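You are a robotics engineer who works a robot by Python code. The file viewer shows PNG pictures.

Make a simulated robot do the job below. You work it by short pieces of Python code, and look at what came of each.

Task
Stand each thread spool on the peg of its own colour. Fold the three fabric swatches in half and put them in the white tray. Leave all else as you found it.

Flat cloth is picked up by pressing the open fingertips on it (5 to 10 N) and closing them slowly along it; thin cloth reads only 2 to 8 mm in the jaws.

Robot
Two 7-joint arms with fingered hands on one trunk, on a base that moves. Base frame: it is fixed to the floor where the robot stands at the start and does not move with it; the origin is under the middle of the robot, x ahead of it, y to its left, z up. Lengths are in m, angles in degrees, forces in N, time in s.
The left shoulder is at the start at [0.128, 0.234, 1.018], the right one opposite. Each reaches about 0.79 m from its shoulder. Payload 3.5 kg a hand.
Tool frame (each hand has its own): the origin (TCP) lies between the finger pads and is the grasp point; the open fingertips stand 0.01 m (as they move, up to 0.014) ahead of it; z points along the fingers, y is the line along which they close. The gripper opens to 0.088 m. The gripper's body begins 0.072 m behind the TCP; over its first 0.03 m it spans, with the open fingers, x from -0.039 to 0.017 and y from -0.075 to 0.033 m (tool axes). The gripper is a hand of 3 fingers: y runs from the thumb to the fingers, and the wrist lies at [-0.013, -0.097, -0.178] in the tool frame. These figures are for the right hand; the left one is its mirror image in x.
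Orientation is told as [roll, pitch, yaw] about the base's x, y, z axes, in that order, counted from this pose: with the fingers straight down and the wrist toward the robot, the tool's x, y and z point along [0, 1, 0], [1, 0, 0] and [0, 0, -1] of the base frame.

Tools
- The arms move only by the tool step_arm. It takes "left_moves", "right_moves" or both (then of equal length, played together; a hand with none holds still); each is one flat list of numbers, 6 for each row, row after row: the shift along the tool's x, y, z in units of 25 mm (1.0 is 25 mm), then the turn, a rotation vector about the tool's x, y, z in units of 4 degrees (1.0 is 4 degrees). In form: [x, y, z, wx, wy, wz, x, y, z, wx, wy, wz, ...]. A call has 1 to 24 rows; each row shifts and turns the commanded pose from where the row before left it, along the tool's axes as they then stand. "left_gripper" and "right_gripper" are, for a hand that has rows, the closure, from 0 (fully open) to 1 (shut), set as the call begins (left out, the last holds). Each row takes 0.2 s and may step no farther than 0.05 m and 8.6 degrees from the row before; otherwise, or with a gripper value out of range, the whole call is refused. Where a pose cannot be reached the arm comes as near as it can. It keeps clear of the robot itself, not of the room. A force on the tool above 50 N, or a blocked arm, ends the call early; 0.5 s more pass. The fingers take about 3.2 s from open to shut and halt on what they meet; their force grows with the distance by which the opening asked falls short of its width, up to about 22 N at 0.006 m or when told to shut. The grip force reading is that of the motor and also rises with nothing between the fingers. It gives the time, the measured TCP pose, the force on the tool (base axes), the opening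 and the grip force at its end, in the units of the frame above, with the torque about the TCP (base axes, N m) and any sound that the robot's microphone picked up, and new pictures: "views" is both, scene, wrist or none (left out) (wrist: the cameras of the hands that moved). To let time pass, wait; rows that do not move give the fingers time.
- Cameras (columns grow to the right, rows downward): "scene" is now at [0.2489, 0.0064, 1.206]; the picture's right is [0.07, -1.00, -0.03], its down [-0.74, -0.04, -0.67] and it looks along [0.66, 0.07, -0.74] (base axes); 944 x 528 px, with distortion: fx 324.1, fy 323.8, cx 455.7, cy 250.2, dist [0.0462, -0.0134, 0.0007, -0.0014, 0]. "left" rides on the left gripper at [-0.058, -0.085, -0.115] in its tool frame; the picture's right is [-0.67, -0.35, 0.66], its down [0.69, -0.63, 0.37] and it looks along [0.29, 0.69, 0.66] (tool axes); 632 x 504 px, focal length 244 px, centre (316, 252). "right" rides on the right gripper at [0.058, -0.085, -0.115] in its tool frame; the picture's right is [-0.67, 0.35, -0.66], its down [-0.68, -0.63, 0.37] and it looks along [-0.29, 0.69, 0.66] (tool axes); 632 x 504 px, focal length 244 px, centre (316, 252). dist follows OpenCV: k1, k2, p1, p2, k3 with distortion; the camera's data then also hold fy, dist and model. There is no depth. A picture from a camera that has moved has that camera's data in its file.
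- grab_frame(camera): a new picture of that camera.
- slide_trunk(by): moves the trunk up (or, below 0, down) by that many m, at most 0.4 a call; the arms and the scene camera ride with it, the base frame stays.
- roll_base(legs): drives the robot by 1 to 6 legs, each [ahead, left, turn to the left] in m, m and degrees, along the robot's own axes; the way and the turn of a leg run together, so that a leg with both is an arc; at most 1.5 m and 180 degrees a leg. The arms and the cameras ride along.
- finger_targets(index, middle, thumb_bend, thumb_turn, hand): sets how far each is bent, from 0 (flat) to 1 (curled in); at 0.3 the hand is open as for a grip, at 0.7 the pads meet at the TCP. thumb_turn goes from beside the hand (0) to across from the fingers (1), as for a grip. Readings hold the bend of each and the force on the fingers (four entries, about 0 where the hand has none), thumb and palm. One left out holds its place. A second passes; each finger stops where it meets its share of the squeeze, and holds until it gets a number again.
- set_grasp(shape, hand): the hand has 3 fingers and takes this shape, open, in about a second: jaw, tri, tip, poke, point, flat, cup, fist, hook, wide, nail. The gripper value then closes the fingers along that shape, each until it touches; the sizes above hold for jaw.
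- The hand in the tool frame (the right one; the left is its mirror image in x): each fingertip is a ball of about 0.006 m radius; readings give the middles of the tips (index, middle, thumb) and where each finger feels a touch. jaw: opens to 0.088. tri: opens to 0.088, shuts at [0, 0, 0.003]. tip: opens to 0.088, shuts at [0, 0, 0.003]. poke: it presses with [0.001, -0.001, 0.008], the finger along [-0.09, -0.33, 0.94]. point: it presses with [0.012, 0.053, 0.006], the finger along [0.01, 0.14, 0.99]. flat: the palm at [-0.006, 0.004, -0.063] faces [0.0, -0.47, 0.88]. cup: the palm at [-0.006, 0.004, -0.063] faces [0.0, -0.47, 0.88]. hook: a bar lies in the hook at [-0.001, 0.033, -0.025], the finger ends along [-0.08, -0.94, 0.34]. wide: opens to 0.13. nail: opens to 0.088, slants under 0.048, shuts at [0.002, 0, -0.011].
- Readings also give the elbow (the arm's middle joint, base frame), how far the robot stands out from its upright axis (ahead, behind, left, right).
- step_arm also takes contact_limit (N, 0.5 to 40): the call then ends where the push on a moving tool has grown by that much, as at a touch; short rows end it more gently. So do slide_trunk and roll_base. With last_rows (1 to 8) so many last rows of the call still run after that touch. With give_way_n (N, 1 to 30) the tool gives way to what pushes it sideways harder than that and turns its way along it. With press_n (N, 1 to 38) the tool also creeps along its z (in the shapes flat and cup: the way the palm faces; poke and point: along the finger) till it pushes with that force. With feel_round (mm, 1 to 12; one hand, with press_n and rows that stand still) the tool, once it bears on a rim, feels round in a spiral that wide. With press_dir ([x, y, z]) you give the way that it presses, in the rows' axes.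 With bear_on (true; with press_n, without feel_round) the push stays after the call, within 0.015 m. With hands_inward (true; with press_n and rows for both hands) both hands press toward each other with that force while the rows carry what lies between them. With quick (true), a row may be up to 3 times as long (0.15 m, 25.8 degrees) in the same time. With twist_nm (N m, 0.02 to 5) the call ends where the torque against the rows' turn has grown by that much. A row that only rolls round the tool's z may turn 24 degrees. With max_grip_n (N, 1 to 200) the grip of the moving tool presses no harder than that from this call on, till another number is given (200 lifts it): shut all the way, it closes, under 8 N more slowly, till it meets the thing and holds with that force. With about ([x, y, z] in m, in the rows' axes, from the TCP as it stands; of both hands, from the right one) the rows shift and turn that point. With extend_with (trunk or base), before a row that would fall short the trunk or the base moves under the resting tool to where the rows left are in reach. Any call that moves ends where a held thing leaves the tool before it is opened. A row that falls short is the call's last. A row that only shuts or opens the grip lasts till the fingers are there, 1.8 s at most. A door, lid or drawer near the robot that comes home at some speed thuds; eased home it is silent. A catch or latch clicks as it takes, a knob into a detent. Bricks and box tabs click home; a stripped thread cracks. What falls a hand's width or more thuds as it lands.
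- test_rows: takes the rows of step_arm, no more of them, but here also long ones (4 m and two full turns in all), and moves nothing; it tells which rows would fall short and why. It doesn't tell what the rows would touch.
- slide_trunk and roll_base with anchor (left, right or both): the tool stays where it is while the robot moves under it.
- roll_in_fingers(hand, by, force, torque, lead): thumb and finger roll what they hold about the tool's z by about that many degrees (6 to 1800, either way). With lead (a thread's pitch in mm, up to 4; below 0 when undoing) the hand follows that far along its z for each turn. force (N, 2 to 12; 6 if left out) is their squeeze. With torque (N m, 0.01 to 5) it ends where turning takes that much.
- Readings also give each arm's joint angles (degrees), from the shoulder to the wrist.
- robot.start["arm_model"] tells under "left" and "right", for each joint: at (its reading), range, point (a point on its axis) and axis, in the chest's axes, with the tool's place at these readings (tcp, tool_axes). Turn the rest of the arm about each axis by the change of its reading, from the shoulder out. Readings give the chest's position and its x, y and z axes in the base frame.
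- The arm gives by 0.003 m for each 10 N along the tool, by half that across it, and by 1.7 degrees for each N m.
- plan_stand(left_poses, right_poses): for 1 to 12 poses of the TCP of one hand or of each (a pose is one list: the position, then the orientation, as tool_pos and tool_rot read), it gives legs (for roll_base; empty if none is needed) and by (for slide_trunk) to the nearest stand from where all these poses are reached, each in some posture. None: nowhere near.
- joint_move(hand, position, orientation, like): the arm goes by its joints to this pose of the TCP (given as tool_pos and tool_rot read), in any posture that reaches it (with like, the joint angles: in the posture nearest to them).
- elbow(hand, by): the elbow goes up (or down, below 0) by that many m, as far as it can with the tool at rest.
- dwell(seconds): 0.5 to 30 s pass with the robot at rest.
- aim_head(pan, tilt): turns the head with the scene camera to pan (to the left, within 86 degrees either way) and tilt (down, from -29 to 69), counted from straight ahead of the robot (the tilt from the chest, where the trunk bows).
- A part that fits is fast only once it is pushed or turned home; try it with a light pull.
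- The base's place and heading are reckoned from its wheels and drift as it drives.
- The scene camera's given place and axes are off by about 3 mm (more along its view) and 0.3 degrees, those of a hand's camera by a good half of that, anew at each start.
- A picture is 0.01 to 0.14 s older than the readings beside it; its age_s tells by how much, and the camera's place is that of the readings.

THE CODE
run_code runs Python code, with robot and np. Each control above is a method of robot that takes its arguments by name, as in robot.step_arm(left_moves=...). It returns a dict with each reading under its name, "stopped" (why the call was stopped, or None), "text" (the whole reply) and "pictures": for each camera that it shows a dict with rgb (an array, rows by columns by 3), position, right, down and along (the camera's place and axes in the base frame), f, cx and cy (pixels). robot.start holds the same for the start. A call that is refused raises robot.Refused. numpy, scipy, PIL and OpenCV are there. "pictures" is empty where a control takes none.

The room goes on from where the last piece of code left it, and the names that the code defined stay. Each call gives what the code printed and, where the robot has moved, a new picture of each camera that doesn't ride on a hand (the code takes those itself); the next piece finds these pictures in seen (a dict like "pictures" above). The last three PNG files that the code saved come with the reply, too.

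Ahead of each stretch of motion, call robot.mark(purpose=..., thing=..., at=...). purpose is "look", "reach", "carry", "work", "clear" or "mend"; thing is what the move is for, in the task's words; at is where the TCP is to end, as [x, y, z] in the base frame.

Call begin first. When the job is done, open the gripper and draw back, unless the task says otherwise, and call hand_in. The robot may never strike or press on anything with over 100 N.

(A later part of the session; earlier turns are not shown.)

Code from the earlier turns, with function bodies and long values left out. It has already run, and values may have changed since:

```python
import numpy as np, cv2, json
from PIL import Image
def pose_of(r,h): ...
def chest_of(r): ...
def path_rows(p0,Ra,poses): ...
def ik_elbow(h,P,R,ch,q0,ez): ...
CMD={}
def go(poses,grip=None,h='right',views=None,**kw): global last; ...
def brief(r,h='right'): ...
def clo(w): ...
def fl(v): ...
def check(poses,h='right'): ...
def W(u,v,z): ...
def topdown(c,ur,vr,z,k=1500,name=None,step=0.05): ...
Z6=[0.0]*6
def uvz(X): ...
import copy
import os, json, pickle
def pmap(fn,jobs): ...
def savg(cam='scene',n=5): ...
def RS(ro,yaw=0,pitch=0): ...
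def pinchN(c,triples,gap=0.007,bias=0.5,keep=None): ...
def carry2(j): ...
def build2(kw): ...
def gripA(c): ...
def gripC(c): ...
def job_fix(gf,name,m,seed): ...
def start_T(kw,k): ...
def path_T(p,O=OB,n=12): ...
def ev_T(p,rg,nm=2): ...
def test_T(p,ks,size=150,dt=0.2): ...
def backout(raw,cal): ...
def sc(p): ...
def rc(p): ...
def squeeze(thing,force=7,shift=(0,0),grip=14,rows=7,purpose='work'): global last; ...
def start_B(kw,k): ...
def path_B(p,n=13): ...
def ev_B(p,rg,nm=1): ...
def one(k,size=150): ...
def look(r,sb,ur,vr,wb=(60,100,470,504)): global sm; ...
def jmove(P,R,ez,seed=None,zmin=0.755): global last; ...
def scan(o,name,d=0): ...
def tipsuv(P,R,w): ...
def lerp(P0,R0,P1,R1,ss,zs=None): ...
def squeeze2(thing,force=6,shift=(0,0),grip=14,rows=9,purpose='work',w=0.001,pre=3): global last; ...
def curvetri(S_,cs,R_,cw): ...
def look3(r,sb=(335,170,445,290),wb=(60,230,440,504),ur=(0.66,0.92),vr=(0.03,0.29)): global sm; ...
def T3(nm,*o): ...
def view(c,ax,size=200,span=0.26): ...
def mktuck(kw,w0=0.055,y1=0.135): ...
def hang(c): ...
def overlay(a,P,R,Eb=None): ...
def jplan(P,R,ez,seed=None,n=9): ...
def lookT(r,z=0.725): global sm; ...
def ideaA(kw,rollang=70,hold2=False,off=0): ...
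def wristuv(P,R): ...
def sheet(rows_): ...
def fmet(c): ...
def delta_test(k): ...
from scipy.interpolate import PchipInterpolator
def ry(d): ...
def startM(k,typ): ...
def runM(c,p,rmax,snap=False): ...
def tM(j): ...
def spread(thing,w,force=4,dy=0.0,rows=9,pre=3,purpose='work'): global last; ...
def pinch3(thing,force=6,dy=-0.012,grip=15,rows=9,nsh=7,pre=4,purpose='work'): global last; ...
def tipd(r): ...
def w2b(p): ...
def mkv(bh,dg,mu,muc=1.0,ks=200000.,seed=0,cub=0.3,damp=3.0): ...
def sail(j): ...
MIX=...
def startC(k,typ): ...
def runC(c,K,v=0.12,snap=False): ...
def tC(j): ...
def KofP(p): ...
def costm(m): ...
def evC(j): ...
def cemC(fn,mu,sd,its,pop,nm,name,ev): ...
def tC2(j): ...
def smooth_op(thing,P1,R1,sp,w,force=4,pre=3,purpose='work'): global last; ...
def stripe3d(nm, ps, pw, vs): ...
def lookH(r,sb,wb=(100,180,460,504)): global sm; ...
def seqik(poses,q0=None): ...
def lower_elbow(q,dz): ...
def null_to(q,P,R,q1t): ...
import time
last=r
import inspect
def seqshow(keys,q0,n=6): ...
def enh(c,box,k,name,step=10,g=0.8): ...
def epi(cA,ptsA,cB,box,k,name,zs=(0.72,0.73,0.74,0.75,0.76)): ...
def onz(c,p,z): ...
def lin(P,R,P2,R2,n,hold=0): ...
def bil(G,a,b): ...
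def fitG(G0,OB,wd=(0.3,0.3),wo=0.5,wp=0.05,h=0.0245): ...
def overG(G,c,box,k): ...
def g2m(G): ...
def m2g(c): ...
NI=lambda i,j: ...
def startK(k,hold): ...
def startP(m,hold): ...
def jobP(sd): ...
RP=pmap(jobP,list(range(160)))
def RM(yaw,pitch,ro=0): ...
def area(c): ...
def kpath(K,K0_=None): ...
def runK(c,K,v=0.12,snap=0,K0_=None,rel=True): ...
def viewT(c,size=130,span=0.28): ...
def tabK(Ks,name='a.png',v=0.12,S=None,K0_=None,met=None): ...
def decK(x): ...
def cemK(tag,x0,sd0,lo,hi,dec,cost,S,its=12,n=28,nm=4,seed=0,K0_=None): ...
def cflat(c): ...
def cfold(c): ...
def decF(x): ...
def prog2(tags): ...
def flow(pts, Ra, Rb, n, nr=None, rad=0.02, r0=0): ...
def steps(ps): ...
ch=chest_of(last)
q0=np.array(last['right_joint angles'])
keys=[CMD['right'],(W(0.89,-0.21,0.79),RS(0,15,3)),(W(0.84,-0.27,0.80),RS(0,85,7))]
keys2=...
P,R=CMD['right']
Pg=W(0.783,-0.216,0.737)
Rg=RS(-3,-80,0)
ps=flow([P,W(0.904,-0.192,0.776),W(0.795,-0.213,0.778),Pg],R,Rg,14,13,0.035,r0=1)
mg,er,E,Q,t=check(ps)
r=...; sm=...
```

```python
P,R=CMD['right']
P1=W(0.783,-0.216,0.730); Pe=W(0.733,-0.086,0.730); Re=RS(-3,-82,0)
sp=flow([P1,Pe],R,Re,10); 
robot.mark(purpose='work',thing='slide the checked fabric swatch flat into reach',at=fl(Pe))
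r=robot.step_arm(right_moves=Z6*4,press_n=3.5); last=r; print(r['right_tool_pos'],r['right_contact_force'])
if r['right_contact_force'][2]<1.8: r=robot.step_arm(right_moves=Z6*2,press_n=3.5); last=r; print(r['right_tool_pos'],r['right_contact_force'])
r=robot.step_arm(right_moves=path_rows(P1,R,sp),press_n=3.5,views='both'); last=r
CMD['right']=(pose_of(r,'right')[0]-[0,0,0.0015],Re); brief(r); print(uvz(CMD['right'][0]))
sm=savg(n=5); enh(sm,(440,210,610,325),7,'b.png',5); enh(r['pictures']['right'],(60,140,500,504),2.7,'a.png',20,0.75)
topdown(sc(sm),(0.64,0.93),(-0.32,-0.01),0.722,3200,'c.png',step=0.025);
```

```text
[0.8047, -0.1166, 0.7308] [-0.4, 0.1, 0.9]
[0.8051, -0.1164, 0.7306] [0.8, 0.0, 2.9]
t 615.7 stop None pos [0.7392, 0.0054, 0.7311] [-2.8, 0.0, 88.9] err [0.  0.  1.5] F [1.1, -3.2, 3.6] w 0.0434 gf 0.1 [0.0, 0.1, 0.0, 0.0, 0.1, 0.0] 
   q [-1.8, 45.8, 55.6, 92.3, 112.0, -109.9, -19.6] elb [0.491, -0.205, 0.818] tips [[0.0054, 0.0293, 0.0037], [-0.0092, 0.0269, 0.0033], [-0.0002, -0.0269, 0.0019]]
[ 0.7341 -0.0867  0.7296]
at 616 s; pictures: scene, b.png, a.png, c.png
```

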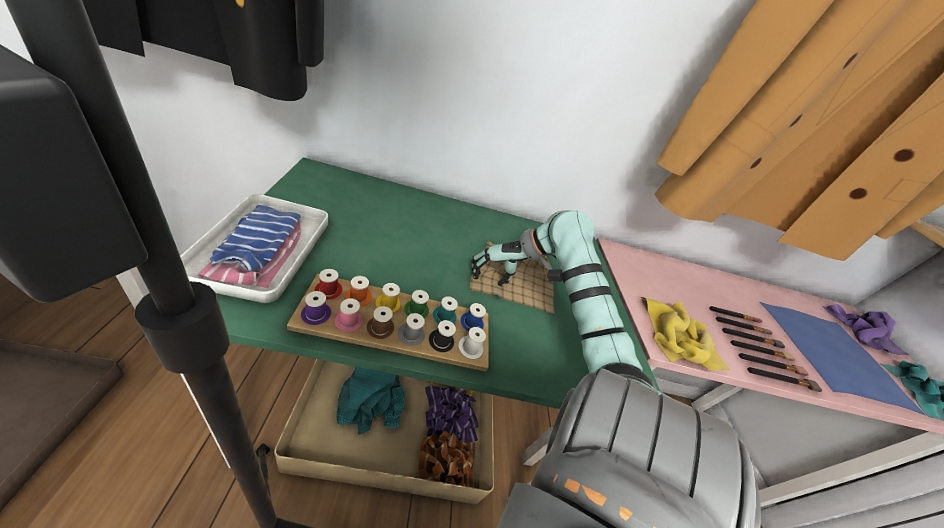

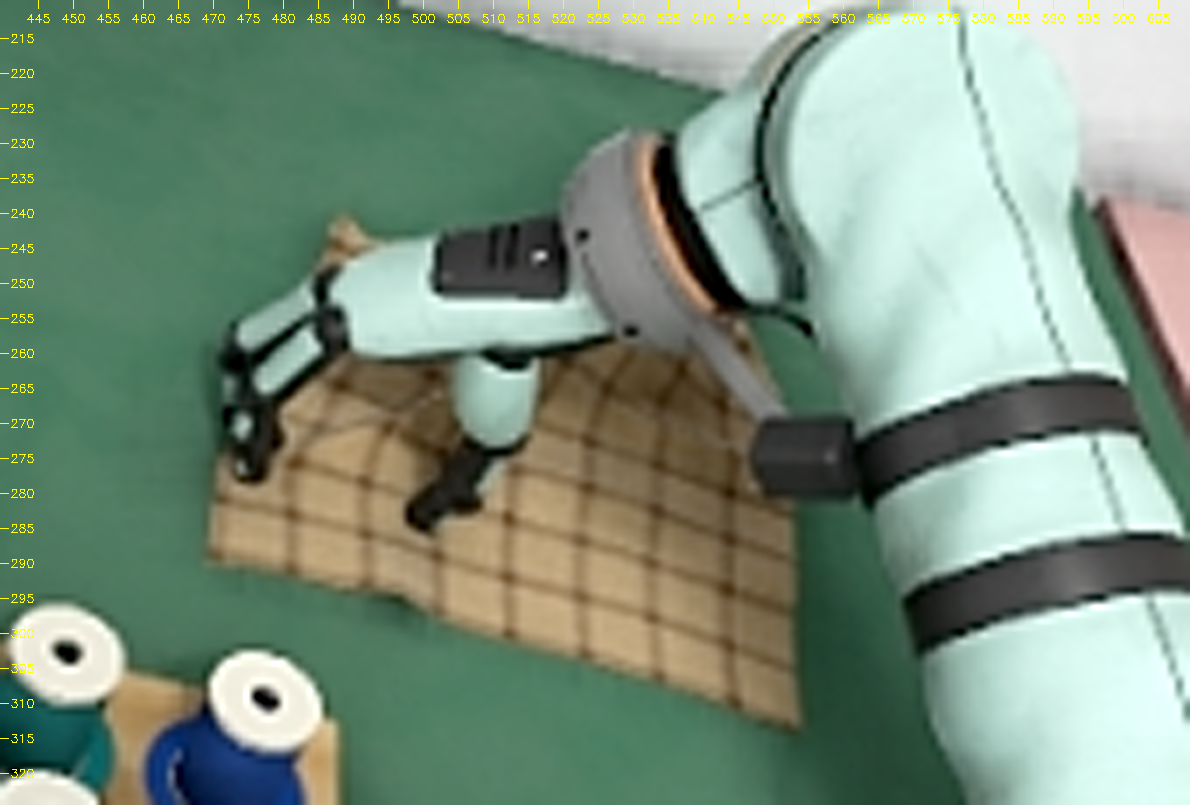

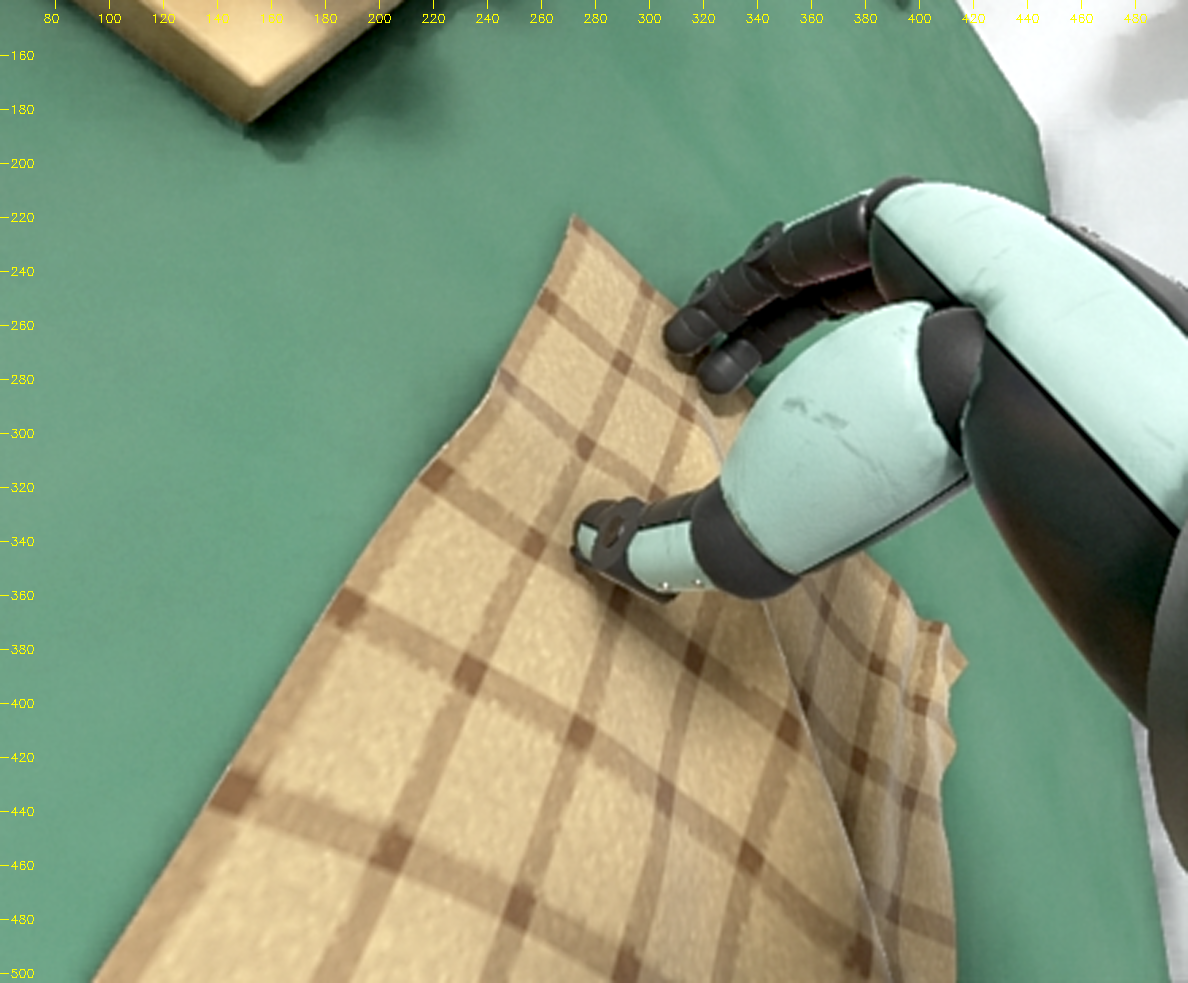

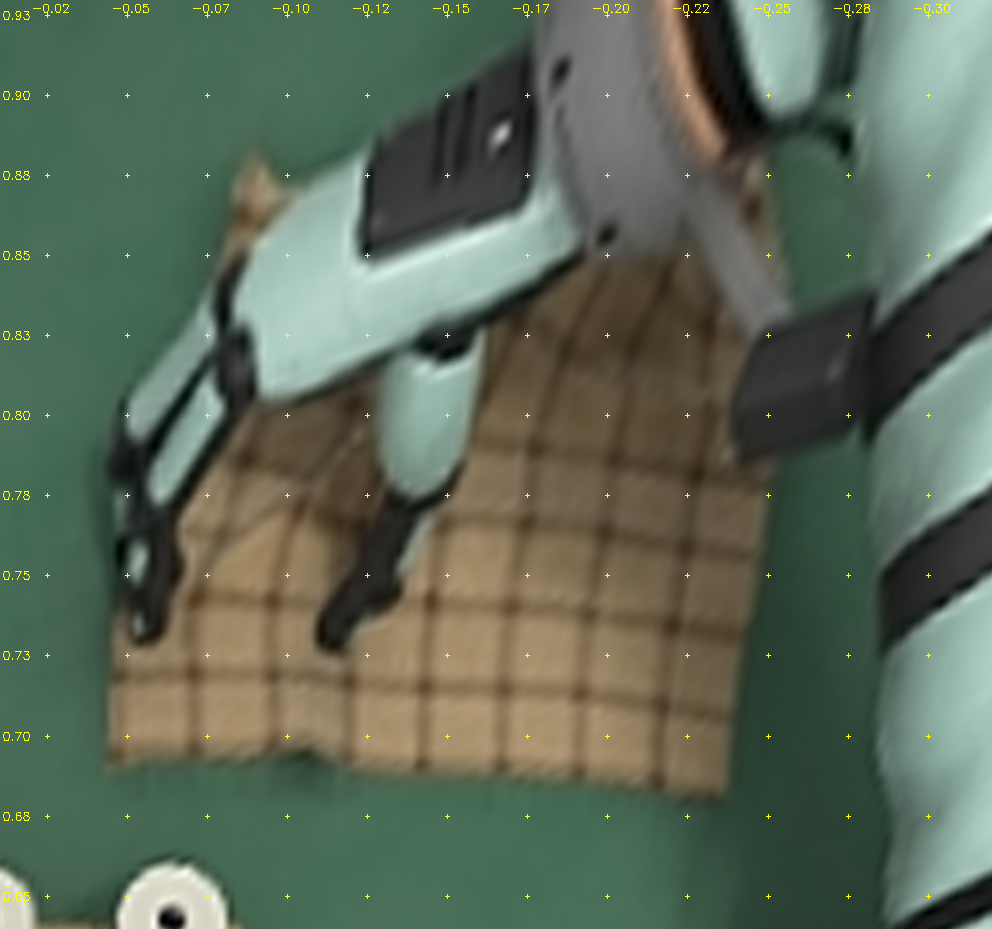

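```python
r_c7=r
P,R=CMD['right']
Pg=W(0.795,-0.140,0.805); Rg=RS(-3,-85,4)
ps=flow([P,W(0.736,-0.088,0.775),Pg],R,Rg,7,7,0.03); print(steps(ps))
mg,er,E,Q,t=check(ps); print(mg,er,t)
robot.mark(purpose='reach',thing='middle of the checked fabric swatch',at=fl(Pg))
r=go(ps,views='both'); brief(r)
sm=savg(n=5); wm=savg('right',n=3); enh(sm,(450,215,580,325),9,'b.png',5); enh(wm,(100,200,460,504),3.2,'a.png',20,0.75)
Image.fromarray(np.hstack([topdown(sc(sm),(0.66,0.93),(-0.29,-0.02),0.722,3000,None,step=0.025),topdown(rc(wm),(0.66,0.93),(-0.29,-0.02),0.722,3000,None,step=0.025)])).save('c.png')
```

```text
(np.float64(0.024), np.float64(0.9))
36.85488981946828 1.3782320735927298e-07 every row is in reach
t 617.6 stop None pos [0.8063, -0.0392, 0.8048] [-2.9, -4.0, 92.3] err [ 0.1  0.7 -0.2] F [-0.3, 0.1, -0.2] w 0.043 gf 0.1 [0.1, 0.0, 0.0, 0.1, 0.0, 0.0] 
   q [-0.9, 62.1, 62.1, 68.4, 127.4, -119.1, -27.6] elb [0.543, -0.2, 0.888] tips [[0.0049, 0.0268, 0.0031], [-0.0092, 0.0269, 0.0033], [-0.0002, -0.0269, 0.0019]]
at 618 s; pictures: scene, b.png, a.png, c.png
```

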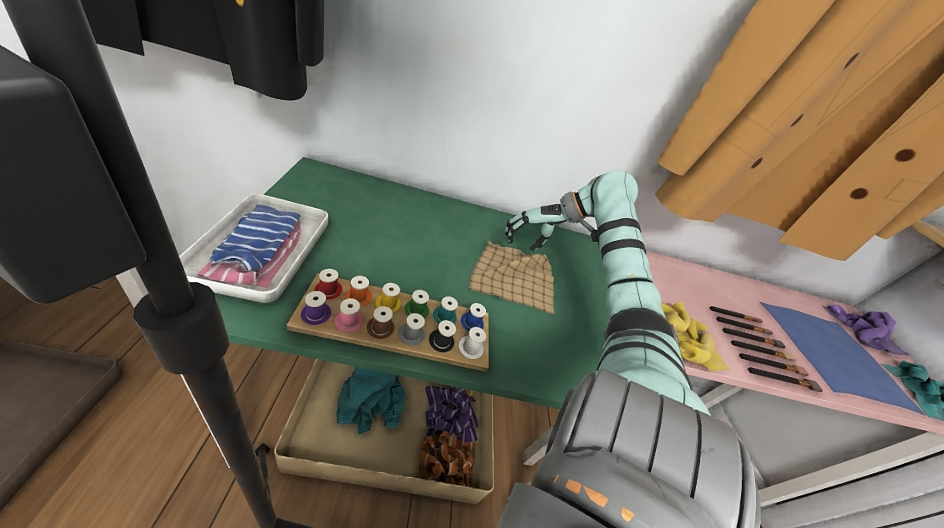

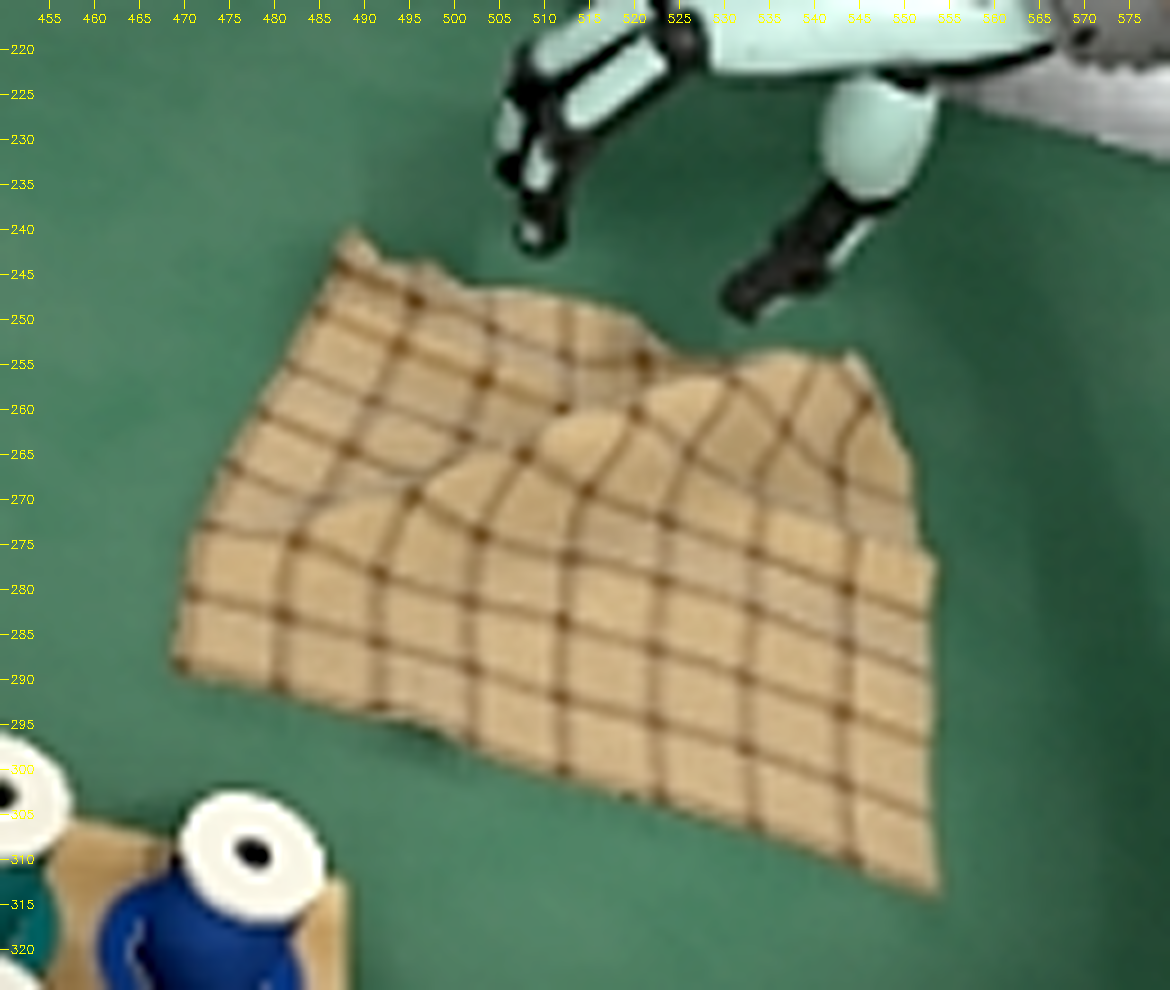

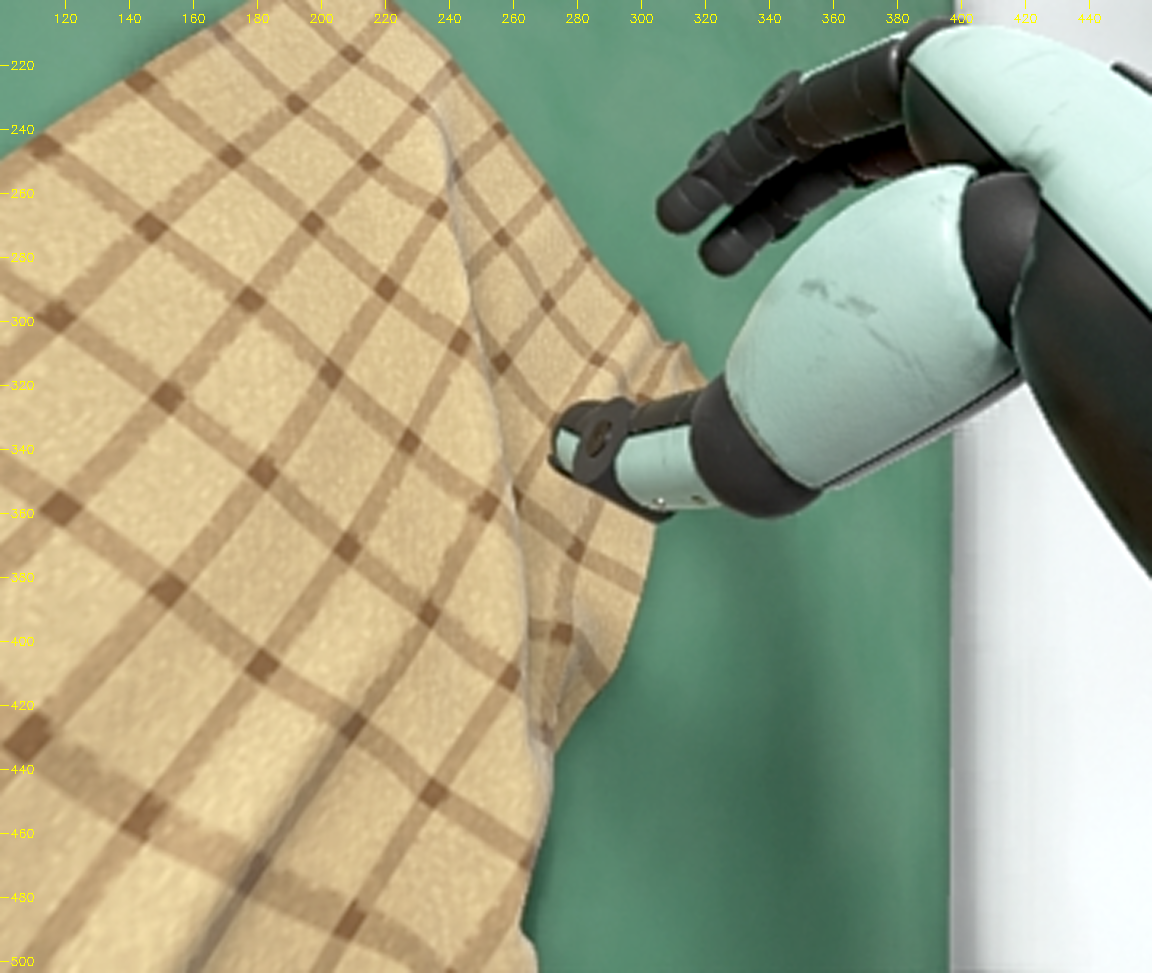

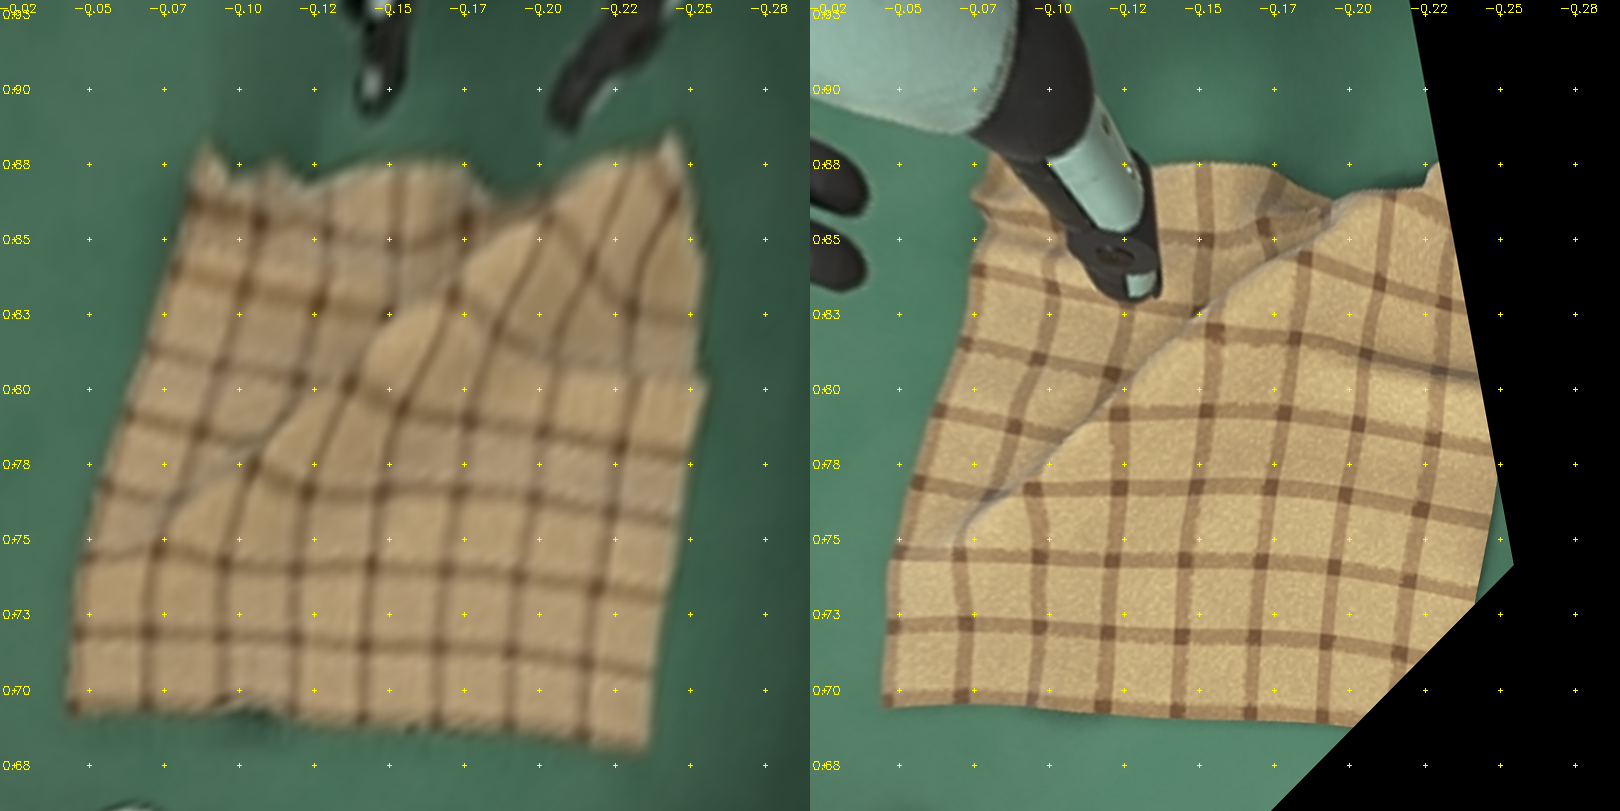

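```python
P,R=CMD['right']
Pg=W(0.832,-0.110,0.736); Rg=RS(-3,-83,-3)
print(tipsuv(Pg,Rg,0.036))
ps=flow([P,W(0.828,-0.113,0.775),Pg],R,Rg,6,5,0.025); print(steps(ps))
mg,er,E,Q,t=check(ps); print(mg,er,t,Q[-1].round(0))
robot.mark(purpose='reach',thing='far left part of the checked fabric swatch',at=fl(Pg))
r=go(ps,grip=clo(0.036))
P1=W(0.832,-0.110,0.730); Pe=W(0.837,-0.084,0.730)
robot.mark(purpose='work',thing='smooth the ridge out of the checked fabric swatch',at=fl(Pe))
r=robot.step_arm(right_moves=Z6*4,press_n=3.5); last=r; print(r['right_tool_pos'],r['right_contact_force'])
if r['right_contact_force'][2]<1.8: r=robot.step_arm(right_moves=Z6*2,press_n=3.5); last=r; print(r['right_tool_pos'],r['right_contact_force'])
r=robot.step_arm(right_moves=path_rows(P1,Rg,flow([P1,Pe],Rg,Rg,4)),press_n=3.5,views='both'); last=r
CMD['right']=(pose_of(r,'right')[0]-[0,0,0.0015],Rg); brief(r); print(uvz(CMD['right'][0]))
sm=savg(n=5); wm=savg('right',n=3); enh(sm,(450,215,580,325),9,'b.png',5); enh(wm,(40,160,460,504),2.8,'a.png',20,0.75)
Image.fromarray(np.hstack([topdown(sc(sm),(0.66,0.93),(-0.29,-0.02),0.722,3000,None,step=0.025),topdown(rc(wm),(0.66,0.93),(-0.29,-0.02),0.722,3000,None,step=0.025)])).save('c.png')
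```

```text
[array([ 0.83  , -0.0863,  0.7315]), array([ 0.844 , -0.0875,  0.7322]), array([ 0.8292, -0.1339,  0.7353])]
(np.float64(0.02), np.float64(1.7))
38.561092715845135 1.6871221068789282e-07 every row is in reach [  13.   62.   50.   57.  110. -111.  -36.]
[0.8394, -0.0045, 0.7316] [-0.2, -0.4, 4.0]
t 621.9 stop None pos [0.8409, 0.0202, 0.7315] [-2.8, 2.7, 90.1] err [0.  0.  1.5] F [-0.4, -3.6, 4.0] w 0.0358 gf 0.0 [0.0, 0.1, 0.0, 0.0, 0.0, 0.0] 
   q [15.9, 62.1, 45.9, 55.9, 108.1, -108.0, -36.2] elb [0.566, -0.135, 0.875] tips [[0.0045, 0.0221, 0.0026], [-0.0089, 0.0236, 0.0035], [0.0003, -0.0237, 0.0027]]
[ 0.8369 -0.0847  0.73  ]
at 622 s; pictures: scene, b.png, a.png, c.png
```

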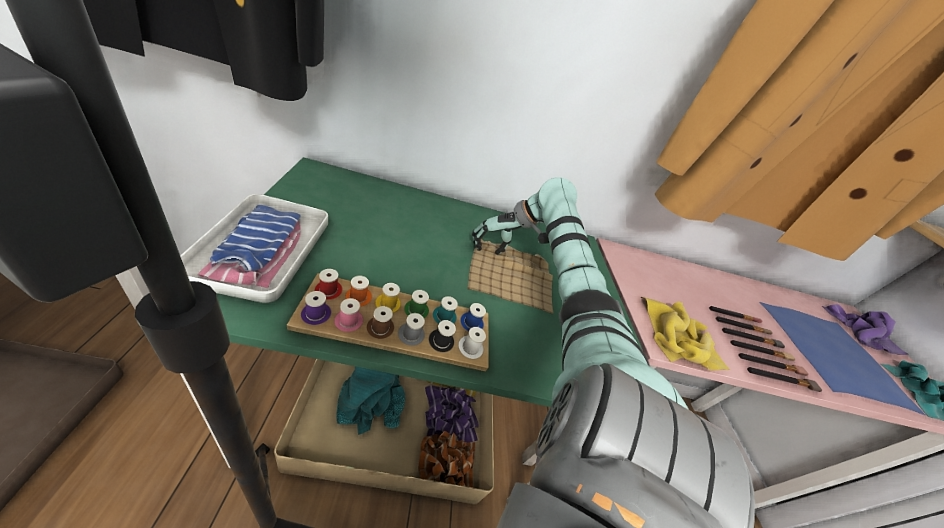

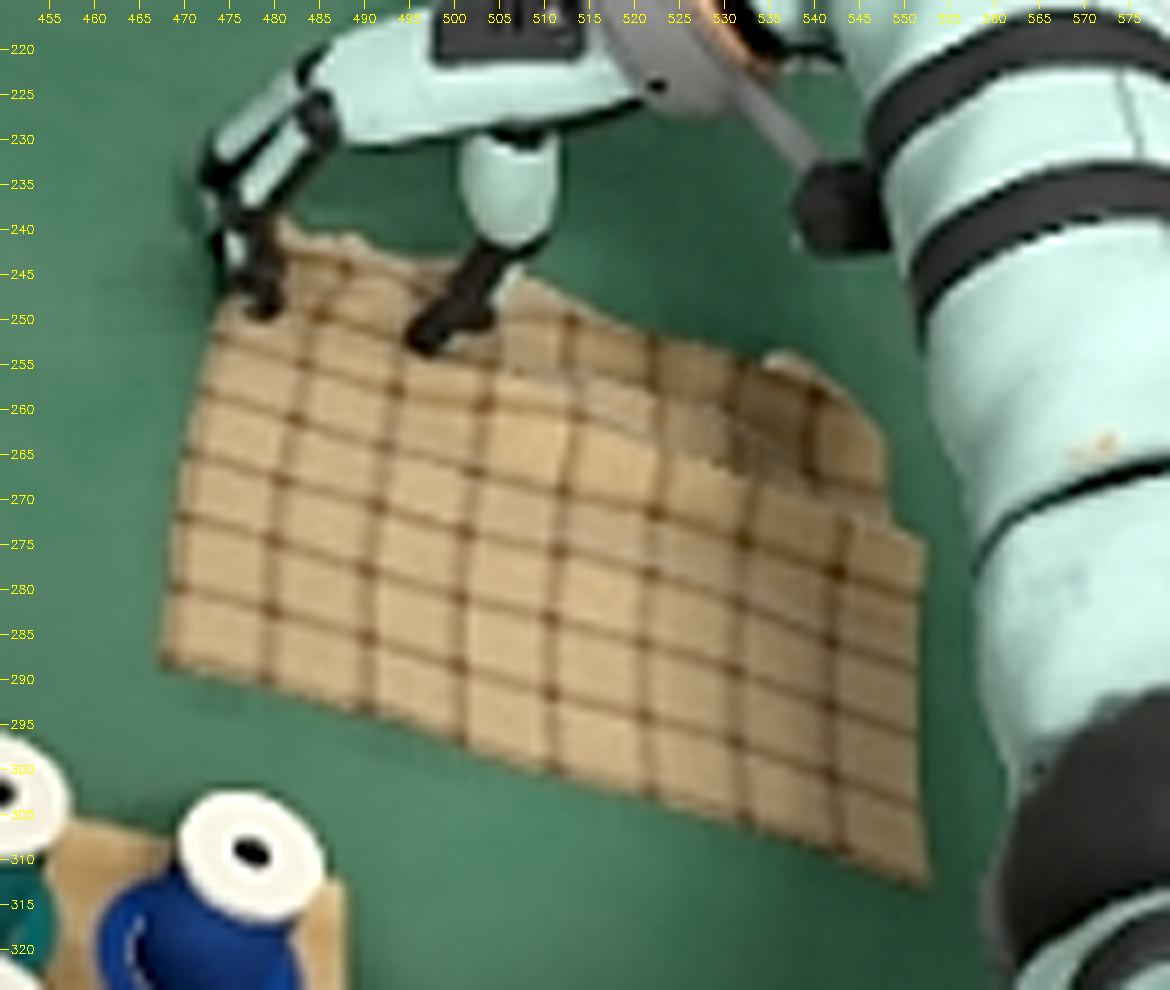

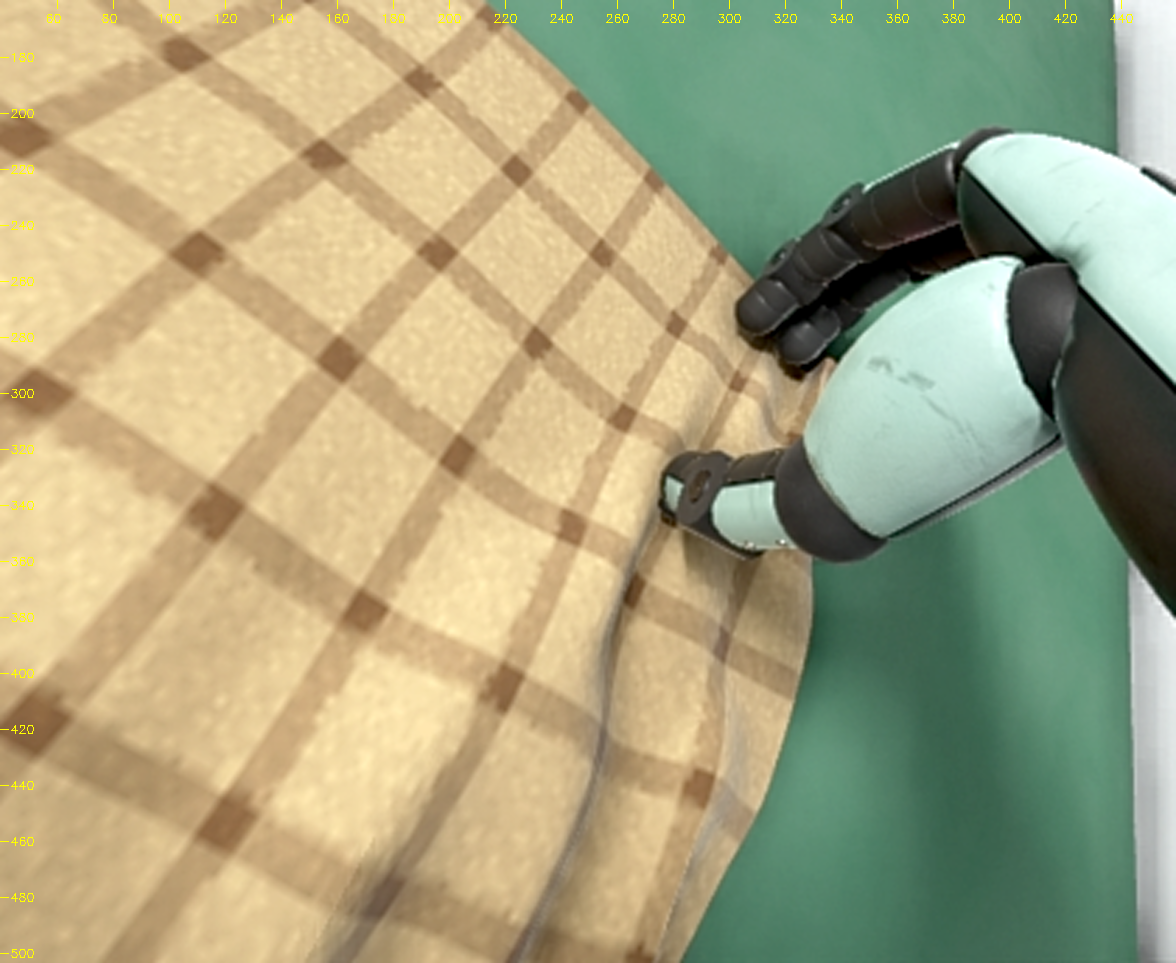

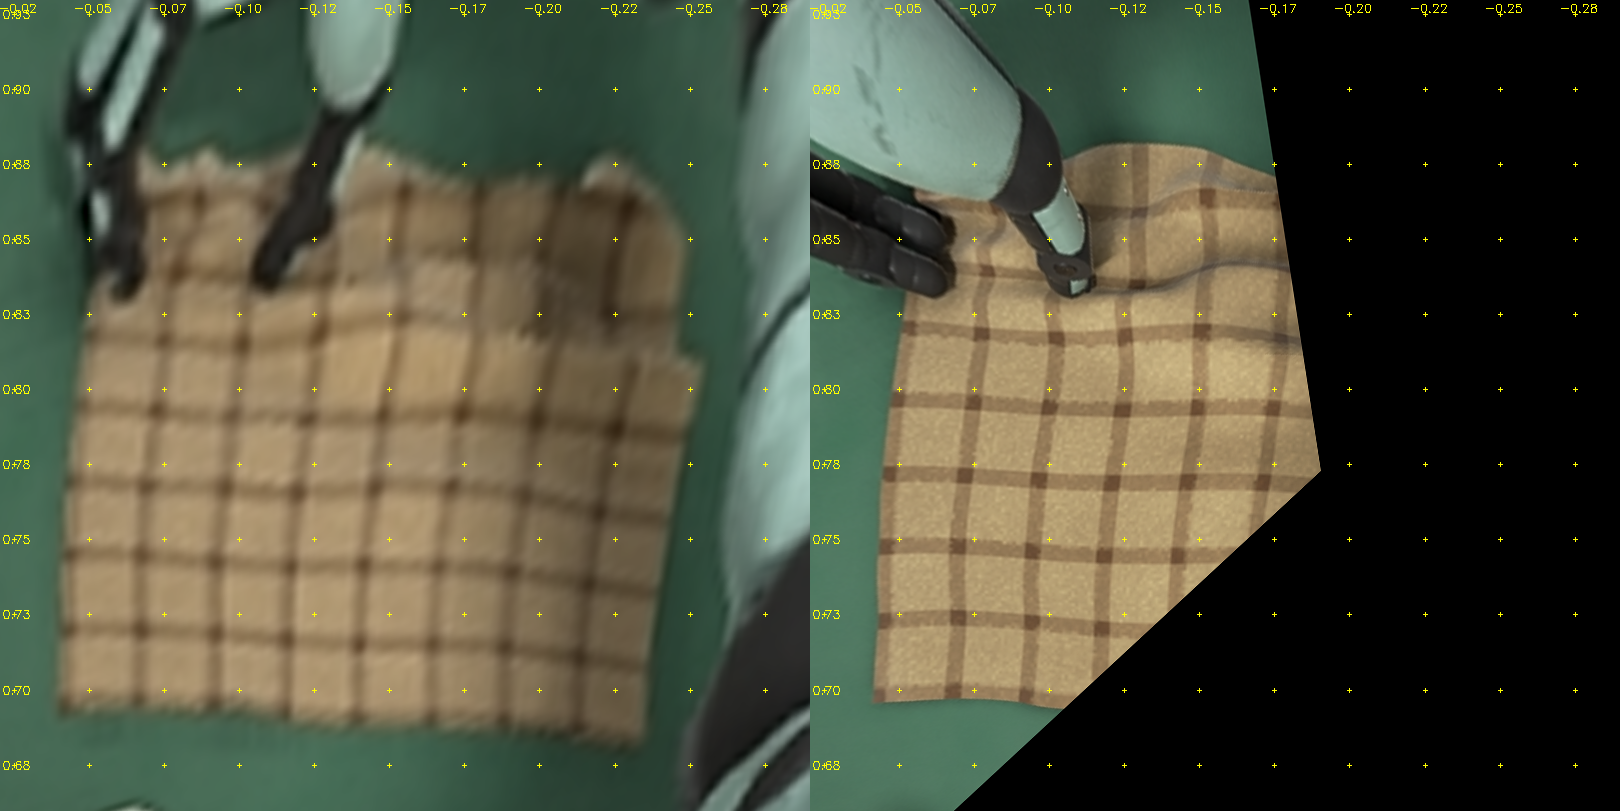

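```python
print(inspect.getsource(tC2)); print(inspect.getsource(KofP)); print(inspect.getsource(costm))
h=pickle.load(open('cemC.pkl','rb')); print(type(h), h[-1] if isinstance(h,list) else h)
```

```text
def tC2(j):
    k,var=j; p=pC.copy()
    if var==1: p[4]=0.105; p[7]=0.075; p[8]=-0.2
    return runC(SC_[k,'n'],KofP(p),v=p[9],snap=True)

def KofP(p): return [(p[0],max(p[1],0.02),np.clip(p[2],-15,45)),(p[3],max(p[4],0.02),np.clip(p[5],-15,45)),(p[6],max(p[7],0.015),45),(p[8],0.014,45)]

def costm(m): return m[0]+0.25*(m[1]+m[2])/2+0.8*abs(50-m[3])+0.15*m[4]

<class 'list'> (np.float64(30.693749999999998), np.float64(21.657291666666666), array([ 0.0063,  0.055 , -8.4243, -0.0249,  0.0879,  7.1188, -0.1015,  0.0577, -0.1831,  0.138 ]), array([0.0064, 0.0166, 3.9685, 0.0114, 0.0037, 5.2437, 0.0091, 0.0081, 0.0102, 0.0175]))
at 622 s; pictures: none, as the robot has not moved
```

```python
MS=[RP[i][1] for i in (0,1,3,5,7,10,15)]+[MIX[1],MIX[6],MIX[3]]
def startC2(m,j=4):
    c=mkv(**m); c.settle(0.05); pinchN(c,[(3*9+j,4*9+j,5*9+j)],gap=0.008,bias=0.5); return c
SC2=[startC2(m) for m in MS]
def tabC(Ks,S,v=0.13,name='a.png'):
    def j_(a):
        c=copy.deepcopy(S[a[1]]); K=np.array([[0,0,c.P[2],0]]+list(Ks[a[0]]),float); P0=c.P.copy()
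        s=np.r_[0,np.cumsum(np.linalg.norm(np.diff(K[:,:3],axis=0),axis=1)+1e-4)]; f=PchipInterpolator(s,K); T=s[-1]/v; n=24
        for i in range(1,n+1):
            t=i/n; t=0.6*t+0.4*(3*t*t-2*t**3); q=f(t*s[-1]); c.move([P0[0]+q[0],P0[1]+q[1],q[2]],ry(q[3]),T/n)
        c.move(c.P,t=0.15); c.damp=15; c.settle(0.4); m=fmet(c); im=viewT(c,150,0.26); cv2.putText(im,' '.join(map(str,m)),(2,12),0,0.4,(255,255,255),1); return im,costm(m)
    o=pmap(j_,[(a,b) for a in range(len(Ks)) for b in range(len(S))]); n=len(S)
    Image.fromarray(np.vstack([np.hstack([x[0] for x in o[a*n:(a+1)*n]]) for a in range(len(Ks))])).save(name); print([round(np.mean([x[1] for x in o[a*n:(a+1)*n]]),1) for a in range(len(Ks))])
t0=time.time()
tabC([[(0.003,0,0.055,-5),(-0.025,0,0.088,7),(-0.10,0,0.058,30),(-0.183,0,0.016,32)],
[(0,0,0.05,0),(-0.025,0,0.075,7),(-0.09,0,0.05,30),(-0.19,0,0.016,32)],
[(0,0,0.04,0),(-0.025,0,0.06,10),(-0.09,0,0.045,30),(-0.21,0,0.016,32)],
[(0,0,0.06,0),(-0.025,0,0.10,7),(-0.10,0,0.065,30),(-0.183,0,0.016,32)],
[(0,0,0.055,0),(-0.025,0,0.085,7),(-0.075,0,0.05,30),(-0.13,0,0.025,32),(-0.21,0,0.016,32)],
[(0,0,0.055,0),(-0.025,0,0.085,0),(-0.10,0,0.055,10),(-0.183,0,0.016,10)]],SC2); print(time.time()-t0)
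```

```text
[np.float64(21.4), np.float64(26.9), np.float64(25.4), np.float64(23.8), np.float64(28.3), np.float64(33.1)]
48.78481435775757
at 622 s; pictures: a.png
```

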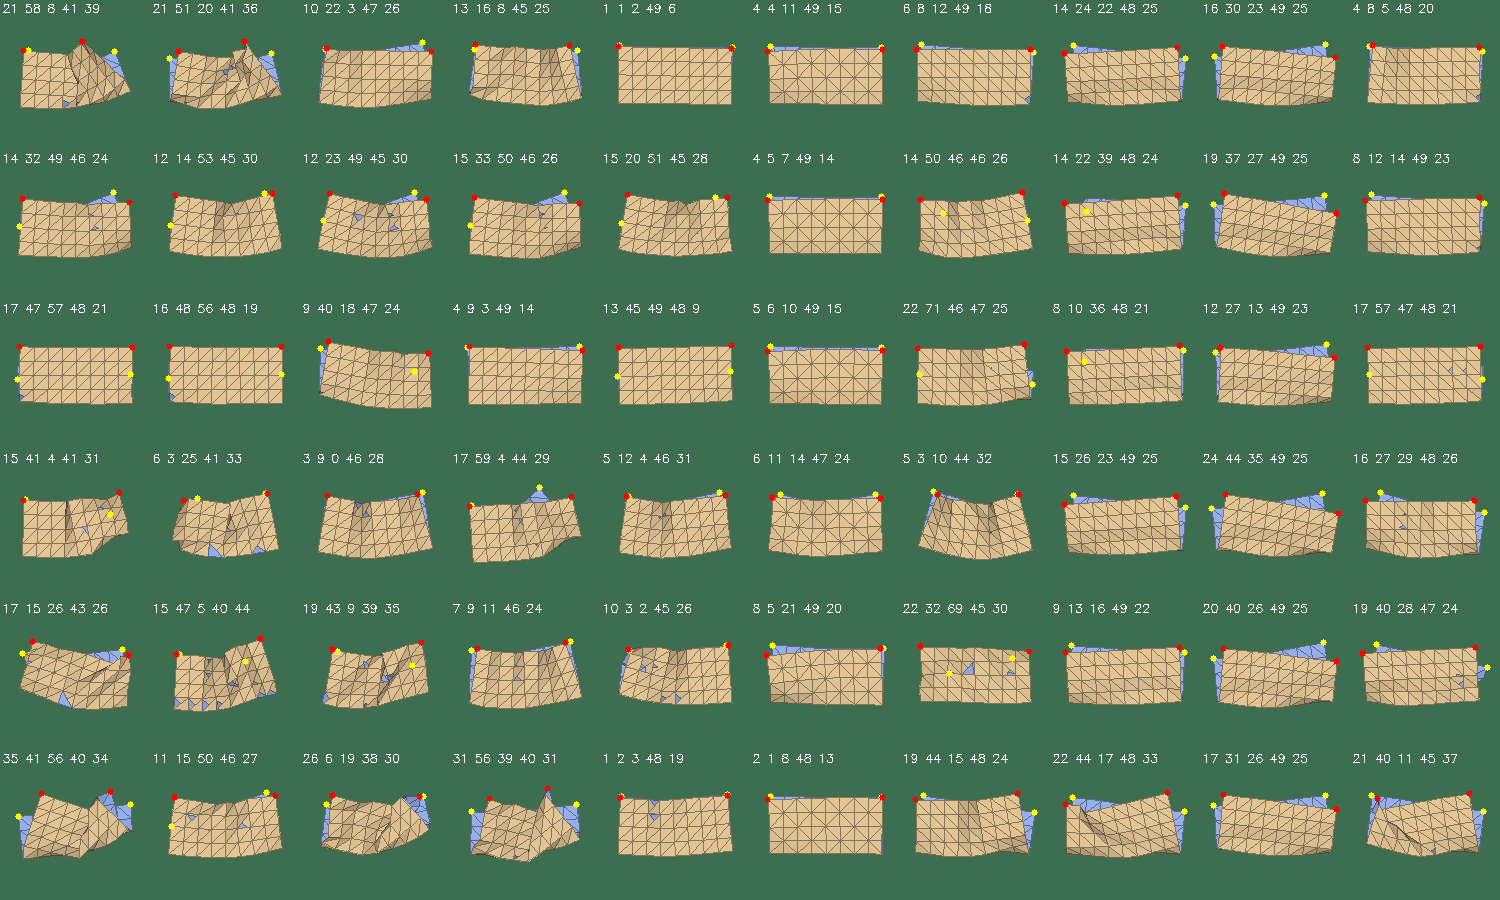

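```python
t0=time.time()
tabC([[(0,0,0.04,0),(-0.025,0,0.06,10),(-0.09,0,0.045,30),(-0.20,0,0.025,32),(-0.29,0,0.016,32)],
[(0,0,0.04,0),(-0.025,0,0.06,10),(-0.09,0,0.055,30),(-0.18,0,0.045,32),(-0.25,0,0.016,32)],
[(0,0,0.035,0),(-0.025,0,0.05,15),(-0.09,0,0.05,32),(-0.19,0,0.045,32),(-0.27,0,0.016,32)],
[(0,0,0.045,0),(-0.025,0,0.07,10),(-0.10,0,0.06,32),(-0.17,0,0.04,32),(-0.24,0,0.016,32)],
[(0,0,0.03,0),(-0.025,0,0.04,15),(-0.09,0,0.04,32),(-0.19,0,0.035,32),(-0.29,0,0.016,32)],
[(0,0,0.04,0),(-0.025,0,0.06,20),(-0.09,0,0.06,45),(-0.17,0,0.05,45),(-0.25,0,0.016,35)]],SC2); print(time.time()-t0)
```

```text
[np.float64(24.2), np.float64(13.7), np.float64(20.8), np.float64(14.8), np.float64(28.4), np.float64(16.6)]
53.32226824760437
at 622 s; pictures: a.png
```

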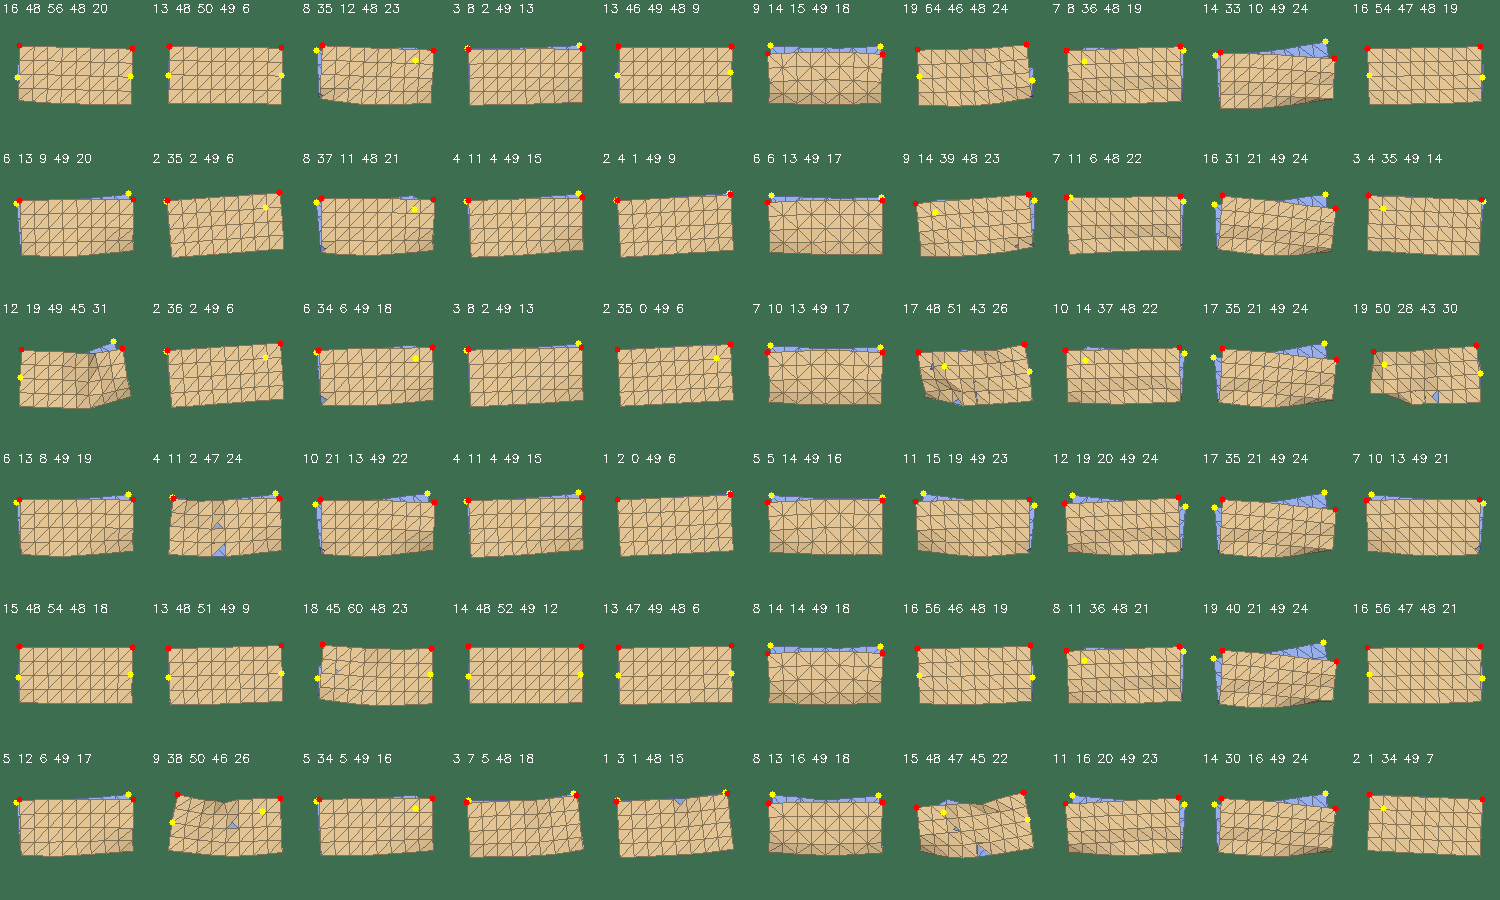

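```python
P,R=CMD['right']
Pg=W(0.782,-0.1448,0.736); Rg=RS(0,-85.5,6)
print(tipsuv(Pg,Rg,0.036))
ps=flow([P,W(0.833,-0.088,0.760),W(0.786,-0.14,0.760),Pg],R,Rg,7,6,0.02); print(steps(ps))
mg,er,E,Q,t=check(ps); print(mg,er,t,Q[-1].round(0),E[:,2].min())
robot.mark(purpose='reach',thing='midline of the checked fabric swatch',at=fl(Pg))
r=go(ps,views='both'); brief(r)
wm=r['pictures']['right']; enh(wm,(160,190,420,440),4.4,'a.png',10,0.75)
im=topdown(rc(wm),(0.68,0.86),(-0.22,-0.03),0.7195,5000,None,step=0.025)
for t_ in tipsuv(*pose_of(r,'right'),0.036): cv2.circle(im,(int((-0.03-t_[1])*5000),int((0.86-t_[0])*5000)),8,(255,0,0),2)
Image.fromarray(im).save('c.png')
```

```text
[array([ 0.7789, -0.1208,  0.7355]), array([ 0.7929, -0.1214,  0.7355]), array([ 0.7801, -0.1684,  0.7315])]
(np.float64(0.022), np.float64(1.9))
38.79659900074789 1.3633918150508533e-07 every row is in reach [   1.   56.   60.   64.  124. -117.  -35.] 0.8570352129117962
t 623.8 stop None pos [0.7943, -0.0451, 0.7353] [-0.1, -6.1, 92.4] err [ 0.4  1.2 -0.7] F [-0.3, 0.5, -1.1] w 0.036 gf 0.0 [0.0, 0.0, 0.0, 0.0, 0.1, 0.0] 
   q [0.5, 55.7, 59.1, 64.8, 124.6, -115.4, -36.2] elb [0.528, -0.197, 0.857] tips [[0.0051, 0.0238, 0.0026], [-0.0089, 0.0236, 0.0035], [0.0003, -0.0237, 0.0027]]
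at 624 s; pictures: scene, a.png, c.png
```

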